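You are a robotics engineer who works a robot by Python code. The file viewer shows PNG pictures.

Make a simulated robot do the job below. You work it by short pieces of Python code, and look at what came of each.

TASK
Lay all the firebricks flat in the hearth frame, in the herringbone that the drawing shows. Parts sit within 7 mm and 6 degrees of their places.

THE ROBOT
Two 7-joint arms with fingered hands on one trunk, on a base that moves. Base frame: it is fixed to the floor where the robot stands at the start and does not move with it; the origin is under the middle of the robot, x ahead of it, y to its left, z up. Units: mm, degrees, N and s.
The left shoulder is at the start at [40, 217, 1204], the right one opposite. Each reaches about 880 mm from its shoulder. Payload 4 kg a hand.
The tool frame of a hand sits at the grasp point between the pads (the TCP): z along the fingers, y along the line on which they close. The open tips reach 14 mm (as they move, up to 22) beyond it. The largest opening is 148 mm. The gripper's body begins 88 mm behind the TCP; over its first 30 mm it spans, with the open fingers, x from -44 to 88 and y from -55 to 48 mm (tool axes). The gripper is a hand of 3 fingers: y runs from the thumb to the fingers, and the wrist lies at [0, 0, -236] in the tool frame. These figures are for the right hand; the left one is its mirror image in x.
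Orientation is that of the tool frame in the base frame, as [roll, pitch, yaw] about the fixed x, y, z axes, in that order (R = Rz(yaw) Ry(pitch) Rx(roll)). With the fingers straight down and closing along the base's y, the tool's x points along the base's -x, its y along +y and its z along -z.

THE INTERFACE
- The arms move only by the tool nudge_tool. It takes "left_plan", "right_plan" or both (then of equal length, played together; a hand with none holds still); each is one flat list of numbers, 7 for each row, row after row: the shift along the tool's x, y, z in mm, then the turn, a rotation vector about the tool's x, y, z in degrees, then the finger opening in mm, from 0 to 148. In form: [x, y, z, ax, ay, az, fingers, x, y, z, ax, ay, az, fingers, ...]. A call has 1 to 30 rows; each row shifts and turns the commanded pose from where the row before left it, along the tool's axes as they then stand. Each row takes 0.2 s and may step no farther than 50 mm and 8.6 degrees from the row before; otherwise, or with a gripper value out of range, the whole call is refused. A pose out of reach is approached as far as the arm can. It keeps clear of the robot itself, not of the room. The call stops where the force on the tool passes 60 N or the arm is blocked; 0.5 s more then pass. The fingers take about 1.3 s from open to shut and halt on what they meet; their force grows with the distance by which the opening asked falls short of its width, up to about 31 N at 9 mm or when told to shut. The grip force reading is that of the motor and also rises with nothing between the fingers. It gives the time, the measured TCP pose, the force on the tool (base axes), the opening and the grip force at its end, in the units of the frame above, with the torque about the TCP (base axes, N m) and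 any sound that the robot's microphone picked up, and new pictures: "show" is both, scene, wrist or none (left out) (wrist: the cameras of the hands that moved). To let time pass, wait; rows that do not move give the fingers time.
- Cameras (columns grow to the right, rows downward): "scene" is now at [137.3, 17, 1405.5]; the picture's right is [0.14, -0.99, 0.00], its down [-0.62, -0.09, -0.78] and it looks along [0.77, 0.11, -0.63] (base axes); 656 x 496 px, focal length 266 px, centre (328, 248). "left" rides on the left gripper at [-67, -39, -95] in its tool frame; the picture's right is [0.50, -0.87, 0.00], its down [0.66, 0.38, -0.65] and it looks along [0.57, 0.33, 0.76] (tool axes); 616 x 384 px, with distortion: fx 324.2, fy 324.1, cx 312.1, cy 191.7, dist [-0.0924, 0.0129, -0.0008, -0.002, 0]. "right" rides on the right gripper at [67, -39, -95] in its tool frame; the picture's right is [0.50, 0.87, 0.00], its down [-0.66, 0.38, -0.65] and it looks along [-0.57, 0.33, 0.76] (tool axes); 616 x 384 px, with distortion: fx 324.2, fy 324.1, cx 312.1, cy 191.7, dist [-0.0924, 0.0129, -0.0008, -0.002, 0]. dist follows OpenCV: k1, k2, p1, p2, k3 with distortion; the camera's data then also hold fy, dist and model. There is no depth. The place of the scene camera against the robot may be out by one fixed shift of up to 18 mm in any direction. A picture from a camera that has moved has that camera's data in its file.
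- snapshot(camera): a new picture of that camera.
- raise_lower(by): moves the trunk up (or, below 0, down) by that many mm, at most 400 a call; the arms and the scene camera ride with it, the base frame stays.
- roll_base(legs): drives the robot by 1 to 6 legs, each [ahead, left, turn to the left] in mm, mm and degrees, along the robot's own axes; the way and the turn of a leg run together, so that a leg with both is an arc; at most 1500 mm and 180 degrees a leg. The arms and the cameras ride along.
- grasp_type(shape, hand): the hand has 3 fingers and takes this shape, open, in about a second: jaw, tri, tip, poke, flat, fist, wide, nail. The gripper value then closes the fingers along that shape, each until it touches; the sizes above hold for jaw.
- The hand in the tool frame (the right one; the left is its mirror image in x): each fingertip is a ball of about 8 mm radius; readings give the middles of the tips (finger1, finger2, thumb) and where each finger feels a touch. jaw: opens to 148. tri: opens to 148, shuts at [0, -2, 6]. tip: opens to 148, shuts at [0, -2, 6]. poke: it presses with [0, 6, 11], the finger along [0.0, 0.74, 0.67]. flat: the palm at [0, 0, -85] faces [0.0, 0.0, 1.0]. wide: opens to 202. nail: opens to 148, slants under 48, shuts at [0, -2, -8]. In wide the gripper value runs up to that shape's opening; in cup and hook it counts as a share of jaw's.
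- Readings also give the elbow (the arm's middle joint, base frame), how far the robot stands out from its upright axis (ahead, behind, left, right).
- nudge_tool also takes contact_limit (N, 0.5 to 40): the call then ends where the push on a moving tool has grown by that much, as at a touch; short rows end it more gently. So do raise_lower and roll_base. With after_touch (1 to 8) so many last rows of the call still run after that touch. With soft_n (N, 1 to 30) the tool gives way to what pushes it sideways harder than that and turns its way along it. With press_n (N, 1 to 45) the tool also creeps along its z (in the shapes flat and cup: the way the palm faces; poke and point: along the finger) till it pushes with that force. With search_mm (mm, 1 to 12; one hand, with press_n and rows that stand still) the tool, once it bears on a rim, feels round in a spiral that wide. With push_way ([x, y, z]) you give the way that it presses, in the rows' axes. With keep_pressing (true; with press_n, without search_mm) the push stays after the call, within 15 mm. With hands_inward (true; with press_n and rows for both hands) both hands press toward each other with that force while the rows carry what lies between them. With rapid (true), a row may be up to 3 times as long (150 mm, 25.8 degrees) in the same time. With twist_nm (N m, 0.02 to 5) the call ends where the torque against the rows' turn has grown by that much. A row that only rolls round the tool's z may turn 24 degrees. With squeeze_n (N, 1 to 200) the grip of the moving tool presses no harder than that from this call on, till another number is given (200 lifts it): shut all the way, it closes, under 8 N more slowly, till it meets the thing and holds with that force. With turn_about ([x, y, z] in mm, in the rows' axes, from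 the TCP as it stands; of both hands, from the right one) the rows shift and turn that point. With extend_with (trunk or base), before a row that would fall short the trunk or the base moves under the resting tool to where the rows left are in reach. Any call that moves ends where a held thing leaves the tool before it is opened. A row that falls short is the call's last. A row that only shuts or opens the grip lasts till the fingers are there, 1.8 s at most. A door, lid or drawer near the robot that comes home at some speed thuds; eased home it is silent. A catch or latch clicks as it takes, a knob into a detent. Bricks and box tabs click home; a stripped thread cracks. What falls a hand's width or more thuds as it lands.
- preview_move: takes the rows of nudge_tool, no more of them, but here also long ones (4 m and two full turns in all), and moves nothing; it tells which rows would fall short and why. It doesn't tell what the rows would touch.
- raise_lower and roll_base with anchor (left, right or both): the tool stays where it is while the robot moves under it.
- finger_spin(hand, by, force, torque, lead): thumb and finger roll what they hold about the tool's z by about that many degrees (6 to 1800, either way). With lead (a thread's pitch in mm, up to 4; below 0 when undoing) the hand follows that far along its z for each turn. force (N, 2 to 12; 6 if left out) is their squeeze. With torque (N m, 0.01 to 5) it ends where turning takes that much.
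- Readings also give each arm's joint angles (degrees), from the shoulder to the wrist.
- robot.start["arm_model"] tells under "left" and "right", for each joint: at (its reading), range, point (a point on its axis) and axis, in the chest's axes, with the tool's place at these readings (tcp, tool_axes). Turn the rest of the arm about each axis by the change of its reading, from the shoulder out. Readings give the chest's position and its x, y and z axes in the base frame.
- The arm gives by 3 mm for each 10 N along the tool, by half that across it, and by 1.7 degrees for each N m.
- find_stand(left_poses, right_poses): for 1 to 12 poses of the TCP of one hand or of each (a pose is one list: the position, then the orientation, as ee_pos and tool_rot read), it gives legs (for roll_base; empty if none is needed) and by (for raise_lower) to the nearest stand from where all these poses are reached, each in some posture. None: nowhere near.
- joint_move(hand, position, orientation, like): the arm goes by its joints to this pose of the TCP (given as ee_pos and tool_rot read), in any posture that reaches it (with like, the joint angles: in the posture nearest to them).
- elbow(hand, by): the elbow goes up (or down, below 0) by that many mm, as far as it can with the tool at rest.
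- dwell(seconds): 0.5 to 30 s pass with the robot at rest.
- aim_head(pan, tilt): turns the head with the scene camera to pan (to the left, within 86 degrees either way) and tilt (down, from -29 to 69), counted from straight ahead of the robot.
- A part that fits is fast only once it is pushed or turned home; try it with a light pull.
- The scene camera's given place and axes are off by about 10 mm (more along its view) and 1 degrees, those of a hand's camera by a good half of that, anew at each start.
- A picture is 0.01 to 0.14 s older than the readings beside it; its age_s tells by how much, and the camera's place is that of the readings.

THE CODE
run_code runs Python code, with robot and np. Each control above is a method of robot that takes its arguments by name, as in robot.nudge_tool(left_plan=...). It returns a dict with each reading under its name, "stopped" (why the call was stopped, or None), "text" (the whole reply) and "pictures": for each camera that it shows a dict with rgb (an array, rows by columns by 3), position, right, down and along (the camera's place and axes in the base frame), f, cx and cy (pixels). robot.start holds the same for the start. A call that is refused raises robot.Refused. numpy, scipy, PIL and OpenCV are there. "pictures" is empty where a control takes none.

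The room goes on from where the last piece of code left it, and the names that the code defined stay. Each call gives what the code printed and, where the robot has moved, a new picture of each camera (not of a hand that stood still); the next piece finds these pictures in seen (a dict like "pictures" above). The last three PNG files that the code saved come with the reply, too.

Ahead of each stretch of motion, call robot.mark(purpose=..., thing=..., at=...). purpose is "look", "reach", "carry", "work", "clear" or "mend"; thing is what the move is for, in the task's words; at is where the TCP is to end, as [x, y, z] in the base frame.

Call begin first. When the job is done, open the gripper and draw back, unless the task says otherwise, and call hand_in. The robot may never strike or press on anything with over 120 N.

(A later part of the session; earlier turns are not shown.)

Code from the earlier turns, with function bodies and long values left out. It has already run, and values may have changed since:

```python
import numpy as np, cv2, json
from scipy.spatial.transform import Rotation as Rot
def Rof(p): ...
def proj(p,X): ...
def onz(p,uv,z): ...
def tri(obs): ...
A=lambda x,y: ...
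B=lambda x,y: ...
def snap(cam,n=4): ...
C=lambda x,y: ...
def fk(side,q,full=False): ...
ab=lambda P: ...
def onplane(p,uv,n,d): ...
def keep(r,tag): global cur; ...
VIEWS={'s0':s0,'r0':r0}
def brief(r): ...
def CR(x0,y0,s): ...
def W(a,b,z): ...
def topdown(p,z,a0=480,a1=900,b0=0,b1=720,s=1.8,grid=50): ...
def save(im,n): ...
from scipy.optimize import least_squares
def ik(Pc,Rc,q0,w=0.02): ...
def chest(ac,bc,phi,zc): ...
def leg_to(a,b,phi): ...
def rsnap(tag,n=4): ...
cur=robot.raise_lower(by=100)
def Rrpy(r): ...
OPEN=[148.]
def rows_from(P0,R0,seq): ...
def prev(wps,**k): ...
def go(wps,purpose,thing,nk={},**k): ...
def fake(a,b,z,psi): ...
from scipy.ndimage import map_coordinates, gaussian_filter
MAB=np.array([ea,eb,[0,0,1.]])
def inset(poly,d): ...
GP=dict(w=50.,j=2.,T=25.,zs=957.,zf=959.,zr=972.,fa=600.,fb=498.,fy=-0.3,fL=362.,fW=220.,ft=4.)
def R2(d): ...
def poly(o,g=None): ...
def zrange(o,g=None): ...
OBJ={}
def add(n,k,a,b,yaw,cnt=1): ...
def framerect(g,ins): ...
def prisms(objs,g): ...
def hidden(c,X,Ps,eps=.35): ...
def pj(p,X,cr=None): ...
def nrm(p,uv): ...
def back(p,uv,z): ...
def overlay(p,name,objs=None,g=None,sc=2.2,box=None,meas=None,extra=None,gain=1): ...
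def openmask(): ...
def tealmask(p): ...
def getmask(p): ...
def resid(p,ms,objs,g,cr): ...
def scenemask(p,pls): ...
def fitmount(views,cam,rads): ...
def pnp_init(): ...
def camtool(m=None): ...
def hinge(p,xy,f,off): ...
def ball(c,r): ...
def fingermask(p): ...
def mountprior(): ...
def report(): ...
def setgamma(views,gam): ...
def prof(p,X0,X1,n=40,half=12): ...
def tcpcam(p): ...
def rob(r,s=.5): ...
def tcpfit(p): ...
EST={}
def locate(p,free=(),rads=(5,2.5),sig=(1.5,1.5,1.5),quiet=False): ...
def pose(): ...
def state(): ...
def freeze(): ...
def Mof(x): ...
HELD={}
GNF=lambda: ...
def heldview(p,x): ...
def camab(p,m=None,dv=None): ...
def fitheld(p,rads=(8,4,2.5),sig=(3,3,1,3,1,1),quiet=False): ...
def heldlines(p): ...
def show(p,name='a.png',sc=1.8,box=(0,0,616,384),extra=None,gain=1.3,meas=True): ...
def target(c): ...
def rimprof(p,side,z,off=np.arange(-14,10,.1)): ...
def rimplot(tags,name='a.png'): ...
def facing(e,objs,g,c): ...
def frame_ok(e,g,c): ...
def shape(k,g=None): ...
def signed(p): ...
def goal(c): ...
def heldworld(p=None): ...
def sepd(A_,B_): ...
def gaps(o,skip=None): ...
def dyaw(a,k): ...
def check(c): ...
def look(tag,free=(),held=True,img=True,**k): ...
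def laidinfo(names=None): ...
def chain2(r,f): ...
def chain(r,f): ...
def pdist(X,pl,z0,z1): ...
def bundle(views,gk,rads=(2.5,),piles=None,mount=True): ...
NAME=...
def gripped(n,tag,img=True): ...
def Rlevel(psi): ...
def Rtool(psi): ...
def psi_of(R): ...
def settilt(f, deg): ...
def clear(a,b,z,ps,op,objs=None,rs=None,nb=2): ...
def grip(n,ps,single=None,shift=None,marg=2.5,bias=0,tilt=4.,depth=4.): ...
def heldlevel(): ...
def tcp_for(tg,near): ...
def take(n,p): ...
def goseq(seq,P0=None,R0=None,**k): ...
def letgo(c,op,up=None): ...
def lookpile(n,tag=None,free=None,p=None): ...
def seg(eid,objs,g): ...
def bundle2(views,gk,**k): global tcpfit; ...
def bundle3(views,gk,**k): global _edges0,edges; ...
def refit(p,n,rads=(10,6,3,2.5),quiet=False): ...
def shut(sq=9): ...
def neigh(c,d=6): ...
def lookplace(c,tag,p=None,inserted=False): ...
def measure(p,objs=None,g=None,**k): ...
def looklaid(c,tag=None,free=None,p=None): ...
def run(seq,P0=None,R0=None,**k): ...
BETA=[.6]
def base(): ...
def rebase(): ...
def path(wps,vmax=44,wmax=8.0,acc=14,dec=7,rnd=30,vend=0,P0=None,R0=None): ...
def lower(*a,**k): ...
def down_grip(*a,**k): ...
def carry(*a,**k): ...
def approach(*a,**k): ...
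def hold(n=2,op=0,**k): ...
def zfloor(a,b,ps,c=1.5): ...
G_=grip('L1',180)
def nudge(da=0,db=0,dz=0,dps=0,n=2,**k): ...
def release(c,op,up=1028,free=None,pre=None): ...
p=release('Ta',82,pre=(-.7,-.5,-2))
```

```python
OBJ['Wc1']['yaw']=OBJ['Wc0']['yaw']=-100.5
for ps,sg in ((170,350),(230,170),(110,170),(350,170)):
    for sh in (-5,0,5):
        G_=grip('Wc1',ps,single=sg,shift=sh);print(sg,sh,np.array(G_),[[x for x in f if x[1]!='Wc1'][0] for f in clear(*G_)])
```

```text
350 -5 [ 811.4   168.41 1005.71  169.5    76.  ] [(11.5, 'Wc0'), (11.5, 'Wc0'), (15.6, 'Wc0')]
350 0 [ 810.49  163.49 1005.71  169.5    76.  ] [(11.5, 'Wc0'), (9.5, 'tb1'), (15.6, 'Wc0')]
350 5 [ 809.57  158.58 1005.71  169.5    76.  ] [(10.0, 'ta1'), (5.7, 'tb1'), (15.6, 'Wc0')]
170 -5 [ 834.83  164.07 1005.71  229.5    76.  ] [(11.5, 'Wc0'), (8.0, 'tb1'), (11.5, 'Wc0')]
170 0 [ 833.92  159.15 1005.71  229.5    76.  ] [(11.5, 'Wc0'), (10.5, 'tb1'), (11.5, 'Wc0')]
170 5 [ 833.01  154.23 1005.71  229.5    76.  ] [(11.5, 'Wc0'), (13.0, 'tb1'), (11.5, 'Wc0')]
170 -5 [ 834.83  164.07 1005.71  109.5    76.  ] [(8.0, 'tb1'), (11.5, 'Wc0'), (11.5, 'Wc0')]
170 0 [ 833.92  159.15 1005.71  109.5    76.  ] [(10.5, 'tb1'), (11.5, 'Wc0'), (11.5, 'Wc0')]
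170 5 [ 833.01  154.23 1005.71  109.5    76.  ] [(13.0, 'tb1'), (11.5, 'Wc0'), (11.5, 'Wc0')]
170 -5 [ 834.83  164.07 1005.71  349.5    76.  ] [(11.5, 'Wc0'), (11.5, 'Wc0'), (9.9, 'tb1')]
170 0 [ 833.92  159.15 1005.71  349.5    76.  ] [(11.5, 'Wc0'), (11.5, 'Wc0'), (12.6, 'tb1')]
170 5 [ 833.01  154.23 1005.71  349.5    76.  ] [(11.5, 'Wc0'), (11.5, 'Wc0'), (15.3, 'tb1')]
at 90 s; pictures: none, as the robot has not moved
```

```python
GA=dict(ps=170,single=350,shift=2,tilt=0,depth=8)
G_=grip('Wc1',**GA)
p=approach('Wc1',G_,zc=1048);print(signed(p))
```

```text
stop error [-1.14  0.33 -1.48] psi -0.07
t 93.6 stop: - | ab [ 811.02  160.05 1029.3 ] psi 169.6 F [0.36 0.69 0.4 ] w 75.9 gf 0.0 q [101, 67, -118, 60, -105, 92, -7]
refit Wc1 [ 822.47  160.58 -100.03] shift [ 0.26 -0.74  0.47] n 90 med 0.16 [('t0', 45), ('t1', 24), ('v1', 3), ('t3', 18)]
locate n 442 med 0.41 dv [ 0.01 -0.09 -0.05 -0.07 -0.51 -0.37] TCP [ 810.58  158.6  1029.19] psi 169.59 tilt [ 0.02 -0.15]
['Wb1.t0 +0.96', 'Wb1.t2 -1.41', 'Wb1.t3 +0.58', 'ta1.t0 -0.20', 'ta1.t1 -0.50', 'ta1.t2 +0.06', 'tb1.t0 +0.06', 'tb1.t1 -0.44', 'tb1.t2 -0.48', 'tc1.t1 -1.30', 'td0.t0 -0.20', 'td0.t1 +0.20', 'td0.b1 +0.47', 'td0.t2 -0.63', 'Wc0.b1 -0.07', 'Wc1.t0 -0.00', 'Wc1.t1 +0.14', 'Wc1.t3 +0.77', 'Wd0.t1 +0.95', 'Wd0.b1 -1.64', 'Rd.t1 +1.44', 'Rd.b1 +0.24', 'Rd.t2 -0.46', 'Rd.t3 -0.59']
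at 94 s; pictures: scene, right, a.png
```

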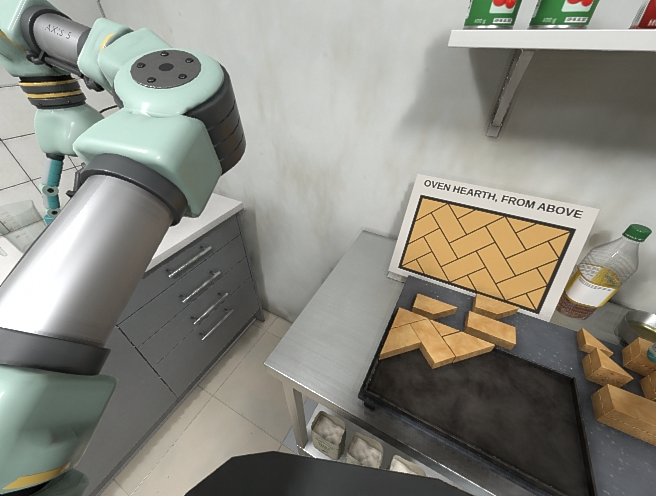

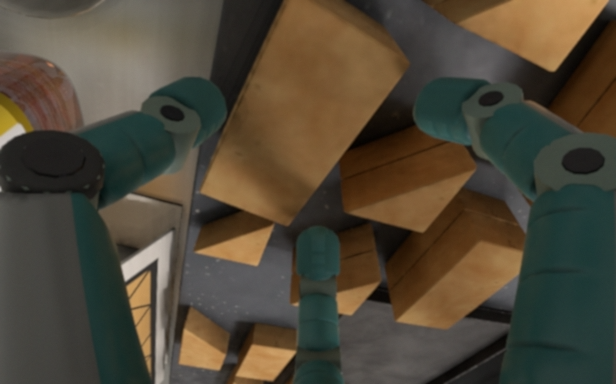

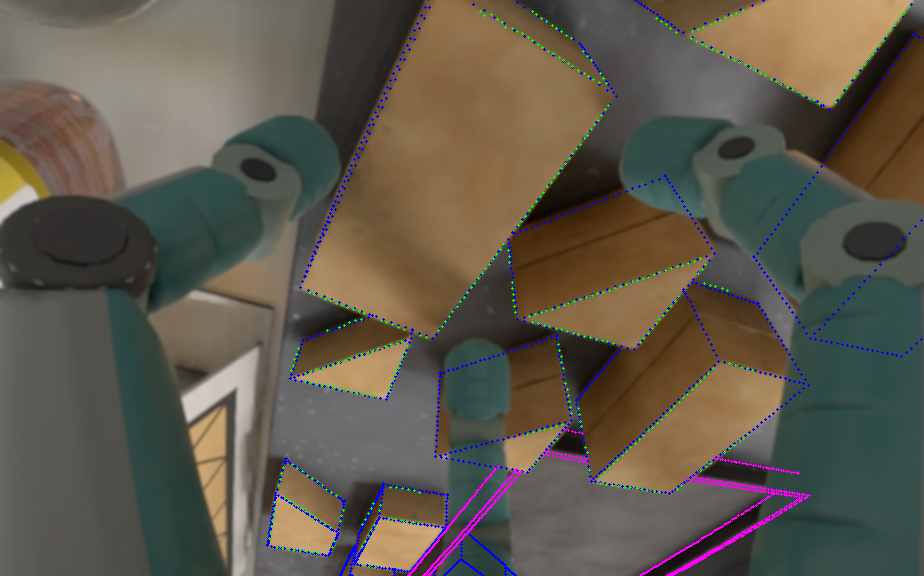

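```python
BETA[0]=.7
G_=grip('Wc1',**GA)
if down_grip('Wc1',G_):
    gripped('Wc1','g_Wc1',img=False);print(heldlevel(),'aim',np.array(G_))
    p=carry('W5',(-3.5,-3.5),135,zc=1045)
```

```text
stop error [ 0.04 -2.85 -0.5 ] psi 0.09
t 95.3 stop: - | ab [ 810.39  161.55 1004.9 ] psi 169.6 F [ 0.8   0.07 -0.1 ] w 75.9 gf 0.1 q [97, 67, -116, 59, -103, 88, -5]
t 97.7 stop: - | ab [ 809.86  161.63 1005.1 ] psi 169.6 F [-0.39 -0.09 -0.5 ] w 58.3 gf 8.6 q [97, 67, -117, 59, -103, 88, -5]
  >> ['right_mean force: [-0.33, 0.39, 0.04]', 'right_touch: [[25.8, 9.5, 5.4], [-23.8, 9.8, 4.4], [-0.1, -38.0, 6.5]]']
tips [[25.2, 15.3, 5.0], [-24.2, 15.9, 5.0], [0.3, -43.9, 6.3]]
held [-13.69  -1.38 -21.41  90.27  -0.58   0.13] change [-2.19  0.62  0.89  0.27 -0.58  0.13] sd [0.22 0.18 0.27 0.28 0.27 0.45] n 215 med 0.28 [('t0', 24), ('t1', 42), ('b1', 28), ('v1', 4), ('t2', 43), ('b2', 41), ('t3', 33)]
locate n 292 med 0.52 dv [ 0.03 -0.08  0.06 -0.32 -0.5  -0.51] TCP [ 810.95  160.61 1004.11] psi 169.65 tilt [-0.02 -0.26]
(array([-13.69,  -1.38, -21.41]), np.float64(90.26821662665567)) aim [ 810.85  160.59 1004.69  169.97   76.  ]
stop error [0.09 0.02 0.12] psi -0.32
t 101.7 stop: - | ab [ 643.96  453.08 1016.6 ] psi 135.0 F [-0.37 -0.18 -3.9 ] w 59.0 gf 8.8 q [98, 58, -110, 119, -120, 90, 100]
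  >> ['right_touch: [[25.7, 8.8, 4.6], [-24.3, 8.7, 5.3], [0.1, -41.2, 6.4]]']
held [-14.83  -1.32 -21.41  90.33  -1.07   0.02] change [-1.14  0.06 -0.    0.06 -0.49 -0.11] sd [0.26 0.1  0.23 0.15 0.18 0.59] n 184 med 0.17 [('t0', 25), ('t1', 40), ('b1', 27), ('v1', 3), ('t2', 55), ('t3', 34)]
locate n 213 med 0.22 dv [-0.01  0.09 -0.02 -0.16  0.13 -0.49] TCP [ 644.39  452.8  1016.31] psi 134.99 tilt [-0.13  0.09]
    Ta [693.99 516.67 -45.77] shift [0. 0. 0.] pts 0
piece-goal da -4.1 db -3.6 dyaw 0.30 | bottom 33.6 over floor | tilt [-0.64 -0.83] gaps {'Ta': 5.2, 'far': 5.3}
Ta vs nominal -0.2 0.9 -0.78 vs goal -0.9 -0.4 {'W1': 1.1, 's1': 2.0, 'far': 1.7}
tips [[25.9, 15.0, 5.0], [-23.5, 14.6, 5.1], [-0.3, -44.7, 6.0]]
at 102 s; pictures: scene, right, a.png
```

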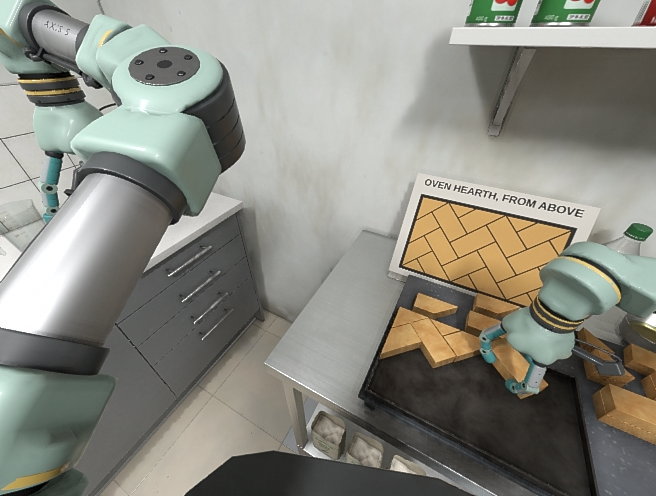

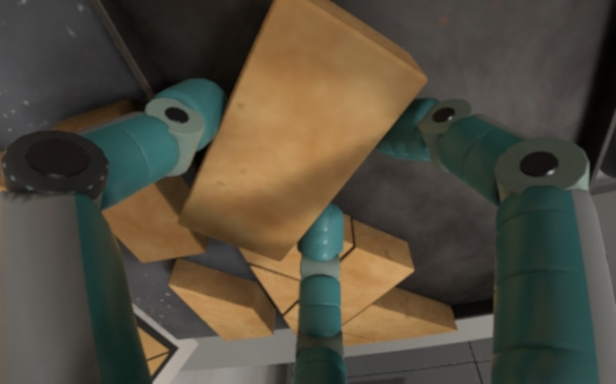

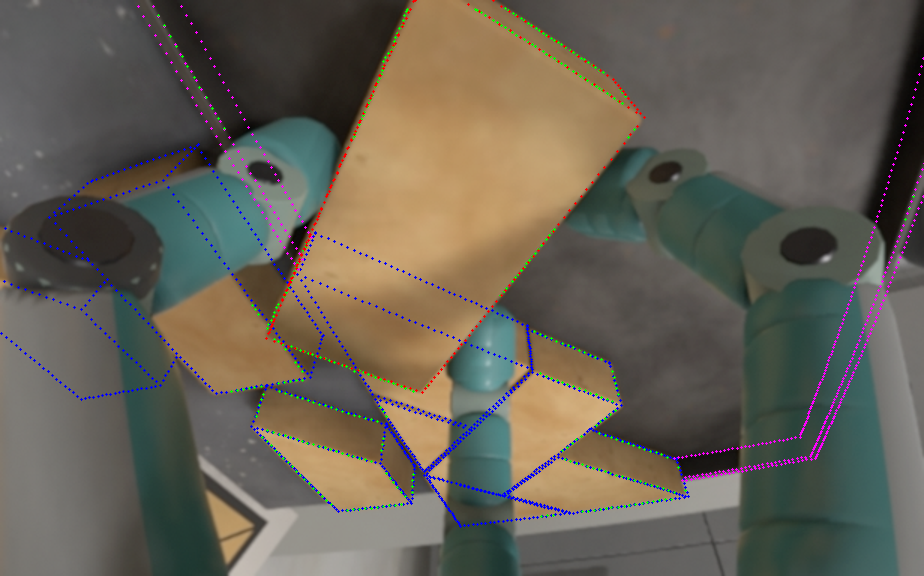

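```python
zb=GP['zf']-heldlevel()[0][2]
p=lower('W5',np.array([-2.5,-2.5]),zend=zb+.3,zin=zb+10)
```

```text
stop error [-1.35  0.69  3.1 ] psi 0.24
end [648.49 456.48] 983.0114308440984 in 992.7114308440985 drop 0.3
t 104.1 stop: - | ab [647.11 456.94 982.5 ] psi 134.6 F [-0.77  0.24 -1.2 ] w 59.0 gf 8.2 q [93, 56, -111, 117, -122, 87, 102]
  >> ['right_touch: [[26.2, 9.3, 4.6], [-24.0, 9.1, 4.8], [-0.2, -39.0, 5.6]]']
held [-14.86  -1.53 -21.32  90.25  -1.25   0.15] change [-0.03 -0.21  0.09 -0.07 -0.17  0.12] sd [0.17 0.17 0.23 0.15 0.28 0.36] n 153 med 0.24 [('t0', 24), ('t1', 40), ('t2', 55), ('t3', 34)]
locate n 248 med 0.24 dv [ 0.03  0.08 -0.02 -0.04  0.64  0.13] TCP [647.57 457.58 982.71] psi 134.59 tilt [-0.27  0.17]
    Ta [694.17 516.55 -45.64] shift [ 0.18 -0.12  0.13] pts 17
piece-goal da -0.9 db 1.3 dyaw -0.17 | bottom 0.0 over floor | tilt [-0.72 -0.94] gaps {'Ta': -0.2, 'far': 1.9}
Ta vs nominal 0.0 0.8 -0.65 vs goal -0.7 -0.5 {'W1': 1.3, 's1': 2.1, 'far': 1.6}
tips [[25.9, 15.0, 5.0], [-23.5, 14.6, 5.1], [-0.3, -44.7, 6.0]]
at 104 s; pictures: scene, right, a.png
```

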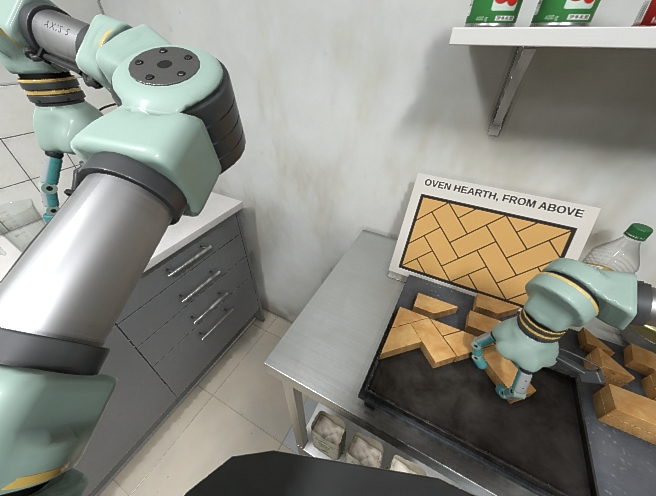

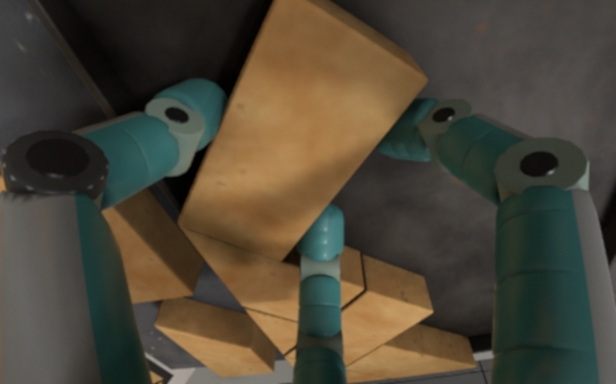

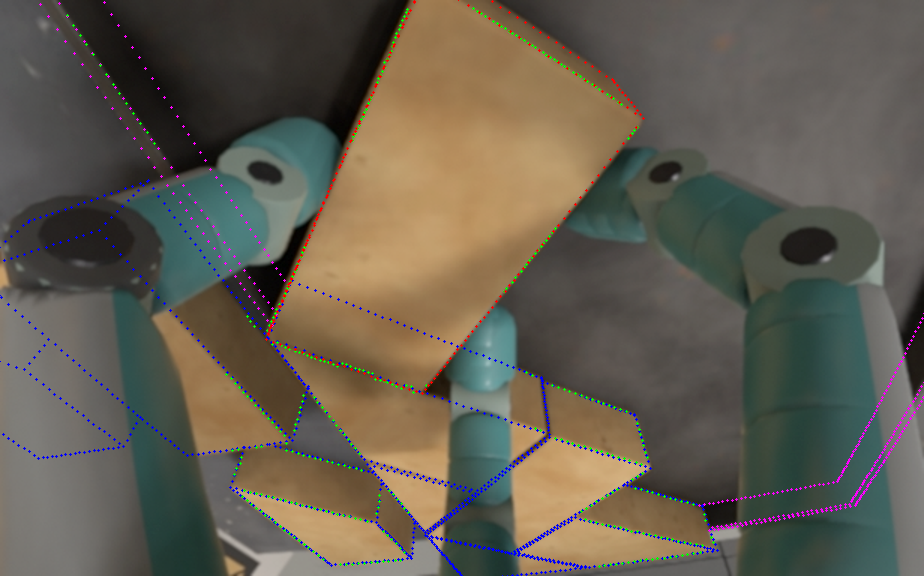

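```python
p=release('W5',80,pre=(.8,-1.,0));print(signed(p))
```

```text
t 106.0 stop: - | ab [647.29 454.73 981.7 ] psi 134.6 F [-2.95 -1.97  0.8 ] w 79.1 gf 0.2 q [93, 56, -111, 117, -122, 87, 102]
  >> ['right_touch: [-, [-53.6, 27.5, -3.5], -]']
t 107.5 stop: - | ab [ 649.07  453.58 1027.6 ] psi 134.6 F [ 0.45 -0.21  0.1 ] w 79.9 gf 0.1 q [99, 57, -109, 119, -120, 93, 99]
locate n 419 med 0.21 dv [-0.02  0.06 -0.03  0.12  0.27 -0.1 ] TCP [ 648.39  454.62 1026.89] psi 134.60 tilt [ 0.1  -0.21]
    Ta [694.67 517.3  -46.17] shift [ 0.5   0.75 -0.53] pts 51
    W5 [ 660.99  447.26 -134.96] shift [1.19 0.12 0.21] pts 112
Ta vs nominal 0.5 1.5 -1.18 vs goal -0.2 0.2 {'W1': 0.9, 's1': 0.8, 'W5': -0.6, 'far': 0.9}
W5 vs nominal 2.2 2.2 0.03 vs goal 1.1 0.4 {'Ta': -0.6, 'far': 0.0}
['Wd0.t0 -1.10', 'Wd0.b0 -1.21', 'Wd0.t3 +0.20', 'Rb.t0 -0.35', 'Rb.b0 -0.25', 'Rb.t1 +0.26', 'Rb.b1 -0.38', 'Rb.t2 +0.09', 'Rb.t3 +0.38', 'T.t2 -0.03', 'Tf.t1 -0.11', 'Tf.t2 +0.60', 'Tf.b2 -0.18', 'W1.t0 +0.20', 'W1.t1 +1.10', 'W1.b1 +0.69', 's1.t1 +0.10', 'Ta.t0 +0.12', 'Ta.b0 -0.37', 'Ta.t1 -0.02', 'W5.t0 -0.06', 'W5.b1 -0.01', 'W5.t2 -0.35', 'W5.b2 -0.36']
at 107 s; pictures: scene, right, a.png
```

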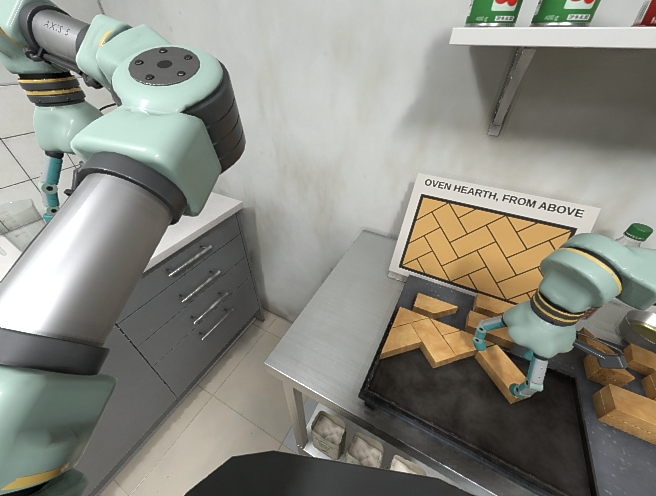

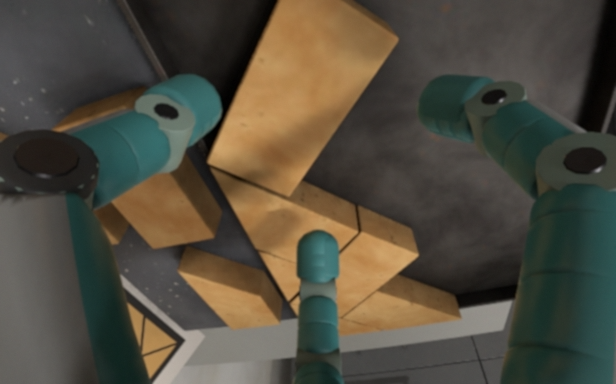

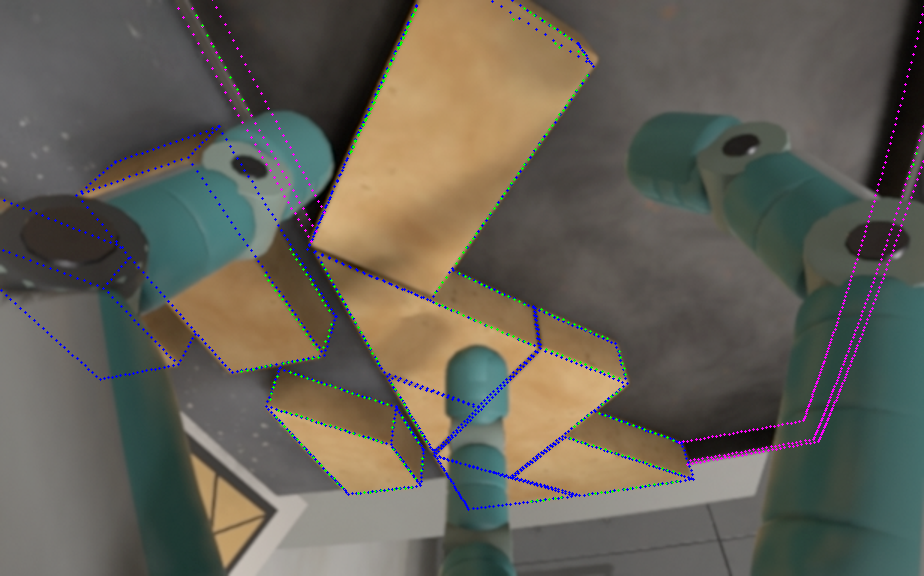

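```python
def gridfit(p,n,rng=4.,dy=2.,quiet=True):
    objs=p['objs'];o=objs[n];cr=camab(p);M=getmask(p);I=sum(p['_I'])/3;Lg=np.log(I+2);gy,gx=np.gradient(Lg)
    pl=shape(o['k']);S_=[];N=[]
    for i in range(len(pl)):
        a=pl[i];d=pl[(i+1)%len(pl)]-a;L=np.linalg.norm(d);t=np.arange(3,L-2,2.)[:,None];S_.append(a+d/L*t);N.append(np.tile([d[1]/L,-d[0]/L],(len(t),1)))
    S_=np.concatenate(S_);N=np.concatenate(N);z=zrange(o)[1]
    X=np.c_[S_@R2(o['yaw']).T+[o['a'],o['b']],np.full(len(S_),z)];uv=pj(p,X,cr)
    ok=(uv[:,0]>6)&(uv[:,0]<610)&(uv[:,1]>6)&(uv[:,1]<378)&((X-cr[0])@cr[1][2]>20);ok[ok]&=M[np.round(uv[ok,1]).astype(int),np.round(uv[ok,0]).astype(int)]==0
    ok&=~hidden(cr[0],X+[0,0,.5],[q for q in prisms(objs,GP) if q[0]!=n])
    if ok.sum()<12: return
    S_=S_[ok];N=N[ok];g=np.arange(-rng,rng+.01,.33);G=np.array(np.meshgrid(g,g)).reshape(2,-1).T;best=(-1e9,)
    for yw in np.arange(-dy,dy+.01,.5):
        R=R2(o['yaw']+yw);X0=S_@R.T+[o['a'],o['b']];Xz=lambda Y:np.c_[Y,np.full(len(Y),z)]
        u0=pj(p,Xz(X0),cr);tg=pj(p,Xz(X0+(N@R.T)@[[0,1],[-1,0]]*.5),cr)-u0;nn=np.c_[tg[:,1],-tg[:,0]];nn/=np.linalg.norm(nn,axis=1)[:,None]
        nn*=np.sign(((pj(p,Xz(X0+N@R.T*.5),cr)-u0)*nn).sum(1))[:,None]
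        U=pj(p,Xz((X0[None]+G[:,None]).reshape(-1,2)),cr).T[::-1]
        v=-(map_coordinates(gx,U,order=1).reshape(len(G),-1)*nn[:,0]+map_coordinates(gy,U,order=1).reshape(len(G),-1)*nn[:,1])
        sc=np.sqrt(np.maximum(v,0)+.002).mean(1)-.0012*(G**2).sum(1)-.0015*yw**2;i=sc.argmax()
        if sc[i]>best[0]: best=(sc[i],*G[i],yw)
    o['a']+=best[1];o['b']+=best[2];o['yaw']+=best[3]
    if not quiet: print('grid',n,np.array(best),ok.sum())
_measure3=measure
def measure(p,objs=None,g=None,**k):
    ms=_measure3(p,objs,g,**k);ob=objs if objs is not None else p.get('objs',OBJ)
    return [m for m in ms if not(m['e'][0] in ob and ob[m['e'][0]].get('laid') and m['e'][1]=='b')]
def looklaid(c,tag=None,free=None,p=None):
    p=p or rsnap(tag or 'r_'+c);p['objs']=OBJ;fr=free or neigh(c)
    if c not in fr: fr=fr+[c]
    locate(p,free=fr,rads=(4,),sig=(.3,.3,.3),quiet=True);gridfit(p,c,quiet=False)
    for n in fr:
        if n!=c: gridfit(p,n,rng=2.,dy=1.,quiet=False)
    locate(p,free=fr,rads=(2.5,2.),sig=(.5,.5,.4));show(p,sc=1.5);laidinfo(fr);return p
p=looklaid('W5',p=VIEWS['r_W5'],free=['W1','Ta','W5']);print(signed(p))
```

```text
grid W5 [ 0.68 -2.02 -2.02  0.  ] 117
grid W1 [ 0.57 -1.01 -0.68 -1.  ] 72
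grid Ta [ 0.61  0.31 -0.68  0.5 ] 99
locate n 398 med 0.18 dv [-0.03  0.06  0.   -0.11 -0.17  0.24] TCP [ 648.13  454.18 1027.22] psi 134.63 tilt [ 0.1  -0.22]
    W1 [ 659.48  587.63 -135.65] shift [ 0.3  -0.1   0.21] pts 32
    Ta [694.67 516.92 -45.82] shift [-0.29  0.36 -0.17] pts 63
    W5 [ 658.85  445.04 -134.94] shift [-0.09 -0.23  0.05] pts 102
W1 vs nominal 0.7 1.1 -0.66 vs goal -0.3 0.2 {'T': 1.5, 'Tf': 2.0, 's1': 1.1, 'Ta': 2.1, 'far': 1.3}
Ta vs nominal 0.5 1.1 -0.84 vs goal -0.2 -0.2 {'W1': 2.1, 's1': 1.3, 'W5': 2.5, 'far': 1.0}
W5 vs nominal 0.0 -0.0 0.05 vs goal -1.0 -1.8 {'Ta': 2.5, 'far': 2.2}
['Wd0.t0 -1.07', 'Wd0.b0 -1.13', 'Wd0.t3 +0.12', 'Rb.t0 -0.25', 'Rb.b0 -0.10', 'Rb.t1 +0.24', 'Rb.b1 -0.32', 'Rb.t2 +0.10', 'Rb.t3 +0.57', 'Tf.t1 +0.05', 'Tf.t2 +0.82', 'W1.t0 +0.02', 'W1.t1 +0.16', 's1.t1 -0.02', 'Ta.t0 -0.07', 'Ta.t1 -0.22', 'W5.t0 -0.03', 'W5.t1 -0.02', 'W5.t2 -0.26', 'W5.t3 -0.11']
at 107 s; pictures: a.png
```

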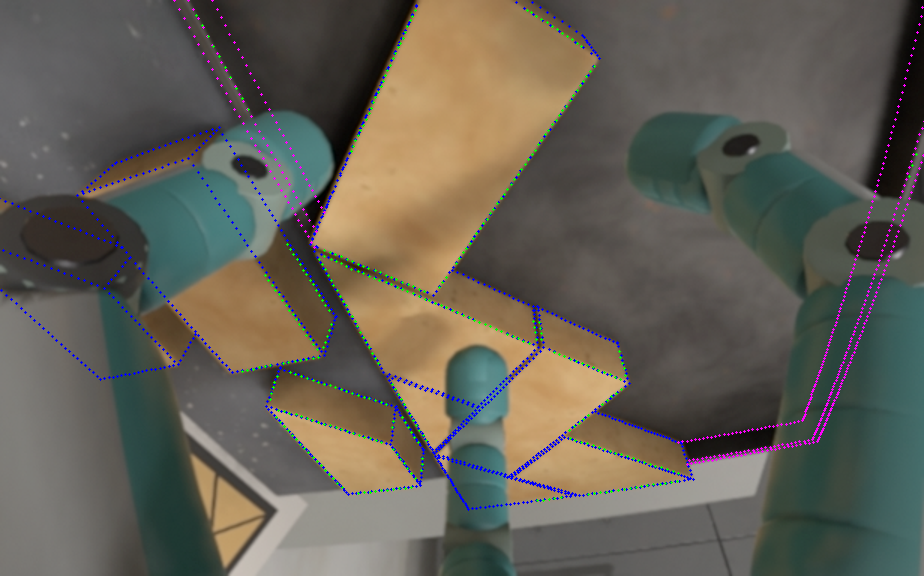

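```python
from scipy.optimize import minimize
_goal0=goal
GM=dict(n=.7,rim=1.1)
def goal(c):
    """packed place, kept clear of the pieces as they lie"""
    t=_goal0(c)
    if c in OBJ: return t
    nb=[poly(o) for n,o in OBJ.items() if o.get('laid') and sepd(poly(o),poly(t))<6];h=np.array([GP['fW']/2-GP['ft'],GP['fL']/2-GP['ft']])
    def f(x):
        o=dict(t,a=t['a']+x[0],b=t['b']+x[1],yaw=t['yaw']+x[2]);pl=poly(o);L=(pl-[GP['fa'],GP['fb']])@R2(GP['fy'])
        g=np.r_[[sepd(pl,q)-GM['n'] for q in nb],h-abs(L).max(0)-GM['rim']];return np.r_[x[:2],x[2]*2.5,6*np.minimum(g,0)]
    x=least_squares(f,np.zeros(3),diff_step=1e-3).x
    return dict(t,a=t['a']+x[0],b=t['b']+x[1],yaw=t['yaw']+x[2])
def goalinfo(c):
    t=goal(c);n=target(c);print(c,'goal vs nominal %.1f %.1f %.2f'%(t['a']-n['a'],t['b']-n['b'],t['yaw']-n['yaw']),gaps(t))
goalinfo('s2')
GA=dict(ps=135,marg=4,depth=4.5);G_=grip('td0',**GA);print(np.array(G_),clear(*G_))
p=approach('td0',G_,zc=1045)
```

```text
s2 goal vs nominal 0.5 1.9 0.00 {'Ta': 3.3, 'W5': 1.0, 'far': 1.2}
[823.18 275.53 983.19 134.98  36.13] [[(3.7, 'tc1'), (3.8, 'td0')], [(3.8, 'td0'), (40.2, 'tc0')], [(4.0, 'td0'), (37.0, 'Wc0')]]
stop error [-0.24 -2.41 -0.78] psi 0.04
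t 110.3 stop: - | ab [ 823.5   275.56 1004.5 ] psi 135.1 F [ 0.68  0.15 -0.3 ] w 34.6 gf 0.0 q [95, 60, -111, 68, -107, 88, 46]
refit td0 [823.34 275.17 -89.73] shift [-0.15 -0.06  0.29] n 87 med 0.18 [('t0', 16), ('b0', 16), ('t1', 21), ('b1', 11), ('t2', 23)]
locate n 254 med 0.27 dv [-0.01 -0.02 -0.    0.33 -0.57 -0.02] TCP [ 824.2   275.43 1004.25] psi 135.12 tilt [0.24 0.19]
at 110 s; pictures: scene, right, a.png
```

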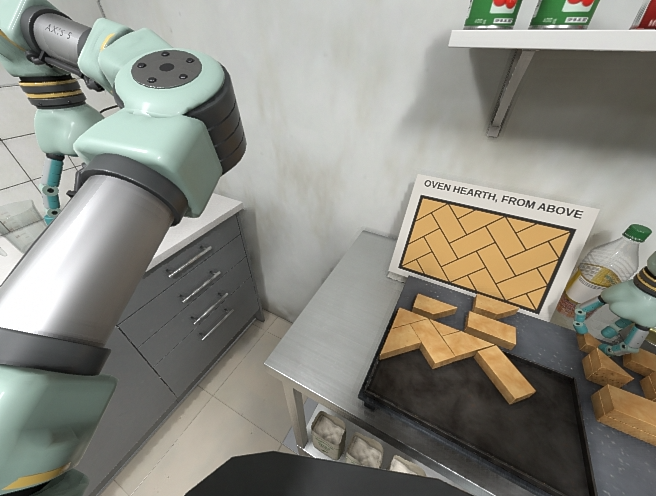

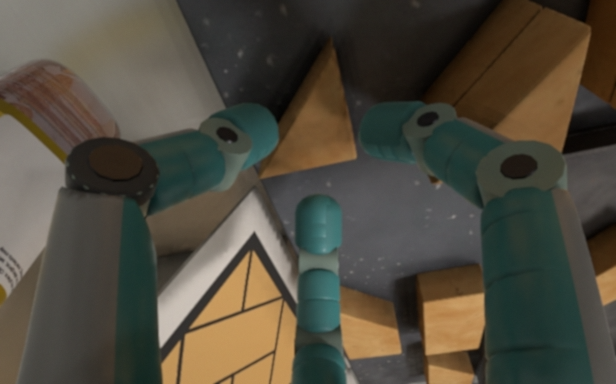

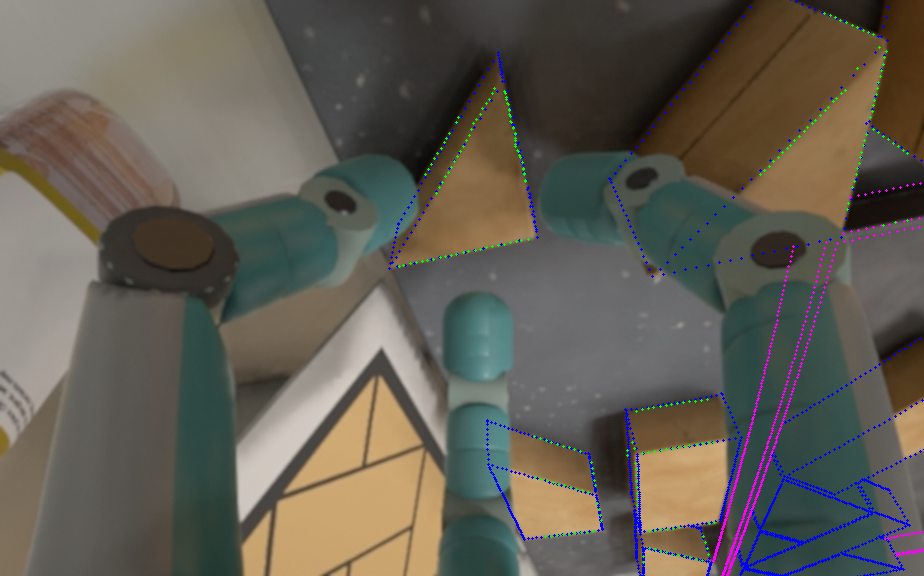

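```python
G_=grip('td0',**GA)
if down_grip('td0',G_,sq=8):
    gripped('td0','g_td0',img=False);print(heldlevel(),'aim',np.array(G_))
    p=carry('s2',(-.5,-4.5),180,zc=1045)
```

```text
stop error [ 1.02 -0.1  -0.44] psi 0.13
t 111.8 stop: - | ab [822.16 277.   983.9 ] psi 135.1 F [0.27 0.16 0.4 ] w 35.3 gf 0.0 q [92, 59, -110, 67, -107, 86, 47]
t 113.7 stop: - | ab [821.65 277.   983.4 ] psi 135.1 F [-1.01  0.39  0.1 ] w 24.9 gf 7.8 q [92, 59, -110, 68, -107, 86, 47]
  >> ['right_mean force: [0.11, -0.19, 0.16]', 'right_touch: [[13.1, 5.4, 6.6], [-12.1, 6.2, 5.3], [-0.9, -15.1, 5.9]]']
tips [[17.8, 10.5, 6.3], [-16.2, 10.3, 4.9], [0.1, -21.2, 6.1]]
held [ -1.18  -0.81 -26.44 133.96  -0.     0.3 ] change [-0.76 -0.81 -0.64 -1.04 -0.    0.3 ] sd [0.46 0.64 0.72 0.73 0.63 0.52] n 74 med 0.16 [('t0', 12), ('b0', 13), ('t1', 19), ('b1', 15), ('t2', 15)]
locate n 90 med 0.23 dv [-0.02 -0.02  0.01  0.26  0.35 -0.4 ] TCP [822.12 277.06 983.23] psi 135.11 tilt [0.37 0.16]
(array([ -1.18,  -0.81, -26.44]), np.float64(133.9620000674998)) aim [823.02 275.46 983.19 135.28  36.13]
stop error [-0.9   1.6   0.75] psi -0.16
t 117.6 stop: - | ab [ 695.32  422.22 1019.1 ] psi 180.9 F [ 0.99 -0.3  -0.7 ] w 25.0 gf 7.5 q [101, 58, -114, 108, -115, 88, 42]
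  >> ['right_touch: [[13.5, 5.3, 5.5], [-13.4, 5.4, 6.1], [0.8, -16.6, 5.9]]']
held [ -1.72  -1.43 -26.86 133.11   0.03   0.66] change [-0.53 -0.63 -0.42 -0.86  0.03  0.36] sd [0.39 0.62 0.76 0.74 0.79 0.46] n 81 med 0.24 [('t0', 12), ('b0', 13), ('t1', 18), ('b1', 23), ('t2', 15)]
locate n 244 med 0.29 dv [ 0.06  0.01 -0.06 -0.06  0.22  0.12] TCP [ 695.58  422.37 1019.06] psi 180.84 tilt [-0.16 -0.19]
    Ta [694.59 516.85 -45.87] shift [-0.08 -0.08 -0.04] pts 11
    W5 [ 658.47  444.98 -134.92] shift [-0.38 -0.06  0.02] pts 24
piece-goal da -0.6 db -5.6 dyaw -1.06 | bottom 30.9 over floor | tilt [-0.5   0.21] gaps {'W5': 4.5, 'far': 1.2}
Ta vs nominal 0.4 1.0 -0.88 vs goal -0.3 -0.3 {'W1': 2.1, 's1': 1.4, 'W5': 2.6, 'far': 1.1}
W5 vs nominal -0.4 -0.1 0.07 vs goal -1.4 -1.9 {'Ta': 2.6, 'far': 2.6}
tips [[17.6, 10.2, 4.9], [-16.5, 9.6, 5.6], [0.1, -21.2, 6.1]]
at 118 s; pictures: scene, right, a.png
```

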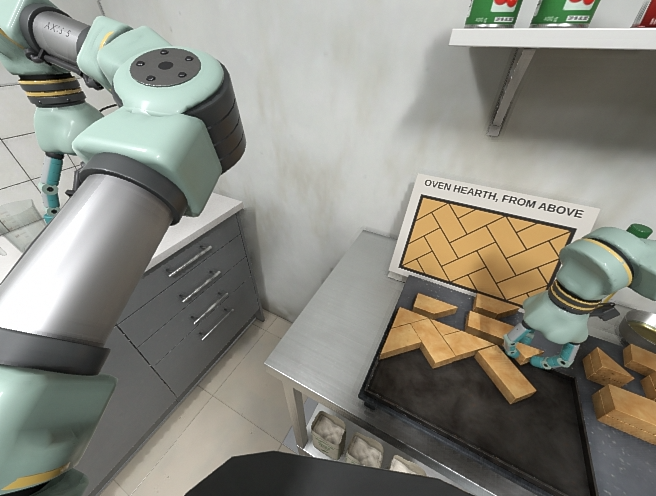

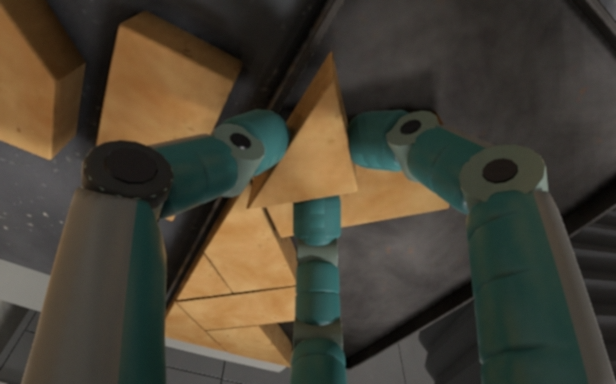

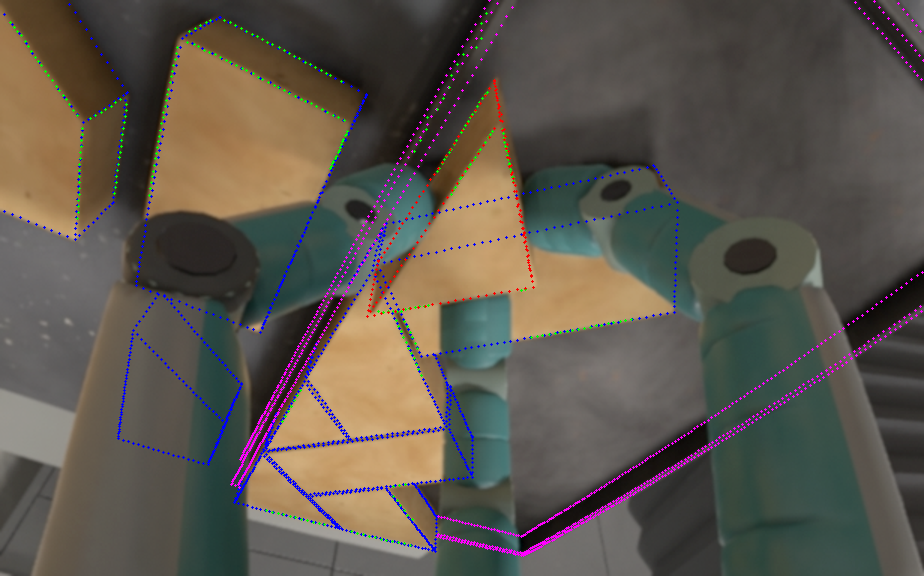

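```python
def lookplace(c,tag,p=None,inserted=False):
    p=p or rsnap(tag);p['objs']=OBJ;HELD['toponly']=inserted
    if HELD['k']=='s':
        x=HELD['x'].copy();fitheld(p,rads=(3,2.5),sig=(1,1,.3,1,.3,.3));HELD['x']=x+(HELD['x']-x)*.25;p['hx']=HELD['x'].copy()
    else: fitheld(p,rads=(4,2.5) if inserted else (8,4,2.5),sig=(1,1,.4,1,.4,.4) if inserted else (3,3,1,3,1,1))
    HELD['toponly']=False
    fr=neigh(c);locate(p,free=fr,sig=(.6,.6,.4),rads=(4,2.5));show(p,sc=1.5);check(c);laidinfo(fr);return p
HELD['x']=VIEWS['g_td0']['hx'].copy();check('s2')
p=lower('s2',np.array([0,-3.5]))
```

```text
piece-goal da -1.1 db -6.2 dyaw -0.21 | bottom 31.3 over floor | tilt [-0.14  0.19] gaps {'W5': 4.8, 'far': 2.2}
stop error [-0.51 -1.6   0.82] psi -0.21
end [696.59 428.47] 1001.299999999997 in 1010.2375594799313 drop 13.6
t 119.0 stop: - | ab [ 695.09  427.49 1001.7 ] psi 181.3 F [-0.89  0.32  0.7 ] w 25.2 gf 7.8 q [98, 58, -114, 107, -116, 86, 43]
  >> ['right_touch: [[13.4, 5.4, 5.8], [-13.1, 6.4, 6.9], [0.1, -15.7, 6.6]]']
held [ -1.6   -0.81 -26.47 134.11   0.02   0.27] change [-0.42 -0.01 -0.03  0.15  0.03 -0.03] sd [0.29 0.42 0.28 0.54 0.29 0.29] n 46 med 0.12 [('t0', 13), ('t1', 18), ('t2', 15)]
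locate n 263 med 0.36 dv [-0.02 -0.02 -0.05 -0.08  0.26 -0.63] TCP [ 696.32  427.75 1001.01] psi 181.29 tilt [0.08 0.12]
    Ta [694.   517.18 -45.87] shift [-0.59  0.33 -0.01] pts 25
    W5 [ 658.3   444.95 -134.9 ] shift [-0.17 -0.03  0.02] pts 33
piece-goal da -0.1 db -0.7 dyaw 0.28 | bottom 13.3 over floor | tilt [-0.37 -0.12] gaps {'Ta': 4.1, 'W5': 1.6, 'far': 1.2}
Ta vs nominal -0.2 1.4 -0.88 vs goal -0.9 0.1 {'W1': 1.4, 's1': 1.6, 'W5': 2.6, 'far': 1.7}
W5 vs nominal -0.5 -0.1 0.09 vs goal -1.6 -1.9 {'Ta': 2.6, 'far': 2.7}
at 119 s; pictures: scene, right, a.png
```

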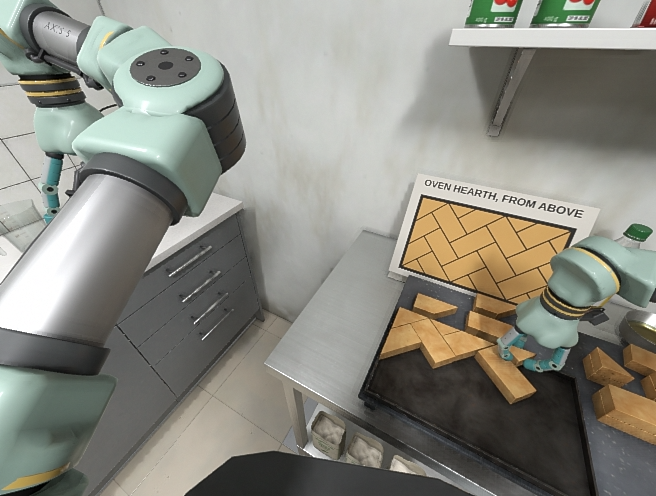

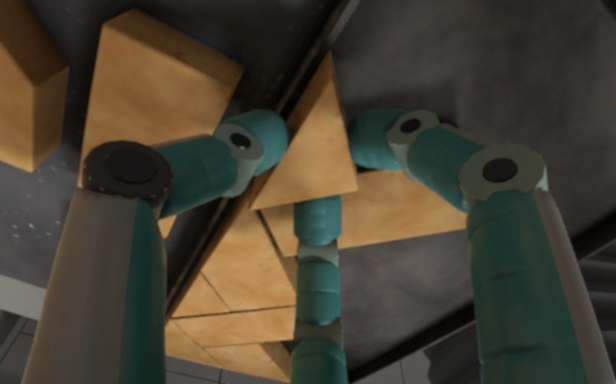

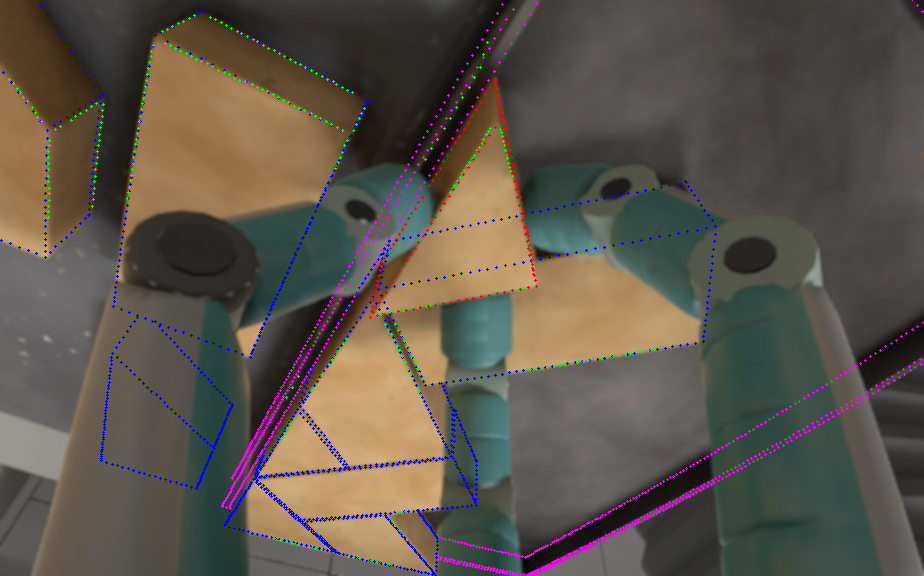

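```python
p=release('s2',38,free=['Ta','W5','s2','Wd0']);print(signed(p),OBJ['Wd0'])
```

```text
t 120.2 stop: - | ab [ 695.54  427.28 1001.5 ] psi 181.3 F [1.   0.12 0.8 ] w 37.7 gf 0.1 q [98, 58, -114, 107, -116, 86, 43]
  >> ['right_mean force: [0.09, -0.23, 0.51]', 'right_touch: [-, [-21.3, 17.1, 15.4], -]']
t 121.5 stop: - | ab [ 697.37  428.29 1028.6 ] psi 181.3 F [-0.49 -0.11  0.  ] w 37.5 gf 0.0 q [102, 58, -114, 108, -115, 89, 42]
grid s2 [ 0.72 -0.37 -2.35  1.  ] 60
grid Ta [ 0.62  0.64 -1.01  0.  ] 92
grid W5 [ 0.73  0.64  0.31 -0.5 ] 68
grid Wd0 [ 0.7   0.64 -0.35 -0.5 ] 63
locate n 352 med 0.17 dv [ 0.03  0.07 -0.02 -0.32 -0.13 -0.23] TCP [ 697.69  428.12 1028.33] psi 181.29 tilt [0.02 0.13]
    Ta [694.89 516.66 -45.75] shift [0.01 0.38 0.05] pts 23
    W5 [ 658.8   445.05 -135.07] shift [-0.41 -0.18  0.3 ] pts 52
    s2 [696.92 425.87 -43.89] shift [ 0.12 -0.35 -0.1 ] pts 58
    Wd0 [760.74 472.72 -89.94] shift [-0.21  0.17  0.19] pts 90
Ta vs nominal 0.7 0.9 -0.76 vs goal 0.0 -0.4 {'W1': 2.5, 's1': 1.4, 'W5': 2.6, 's2': 5.4, 'far': 0.8}
W5 vs nominal -0.0 -0.0 -0.08 vs goal -1.0 -1.8 {'Ta': 2.6, 's2': 2.2, 'far': 2.2}
s2 vs nominal -0.3 -1.5 1.10 vs goal -0.8 -3.4 {'Ta': 5.4, 'W5': 2.2, 'far': 1.4}
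['Wd0.t0 +0.15', 'Wd0.t1 -0.05', 'Wd0.b1 +0.07', 'Wd0.t2 +0.03', 'Rd.t0 -0.10', 'Rd.b0 +0.12', 'Rd.t1 -0.15', 'Rd.t3 -0.06', 'T.t2 -0.18', 'Tf.t1 -0.01', 'Tf.t2 +0.36', 's1.t1 +0.14', 'Ta.t0 -0.13', 'Ta.t1 -0.38', 'W5.t0 -0.21', 'W5.t2 -0.24', 'W5.t3 -0.11', 's2.t0 -0.18', 's2.t1 -0.04', 's2.t2 -0.15'] {'k': 'W', 'a': np.float64(760.7439247070579), 'b': np.float64(472.71904596349754), 'yaw': np.float64(-89.94035728311277), 'lv': 0, 'pile': 'Wd0', 'stack': 'Wd'}
at 121 s; pictures: scene, right, a.png
```

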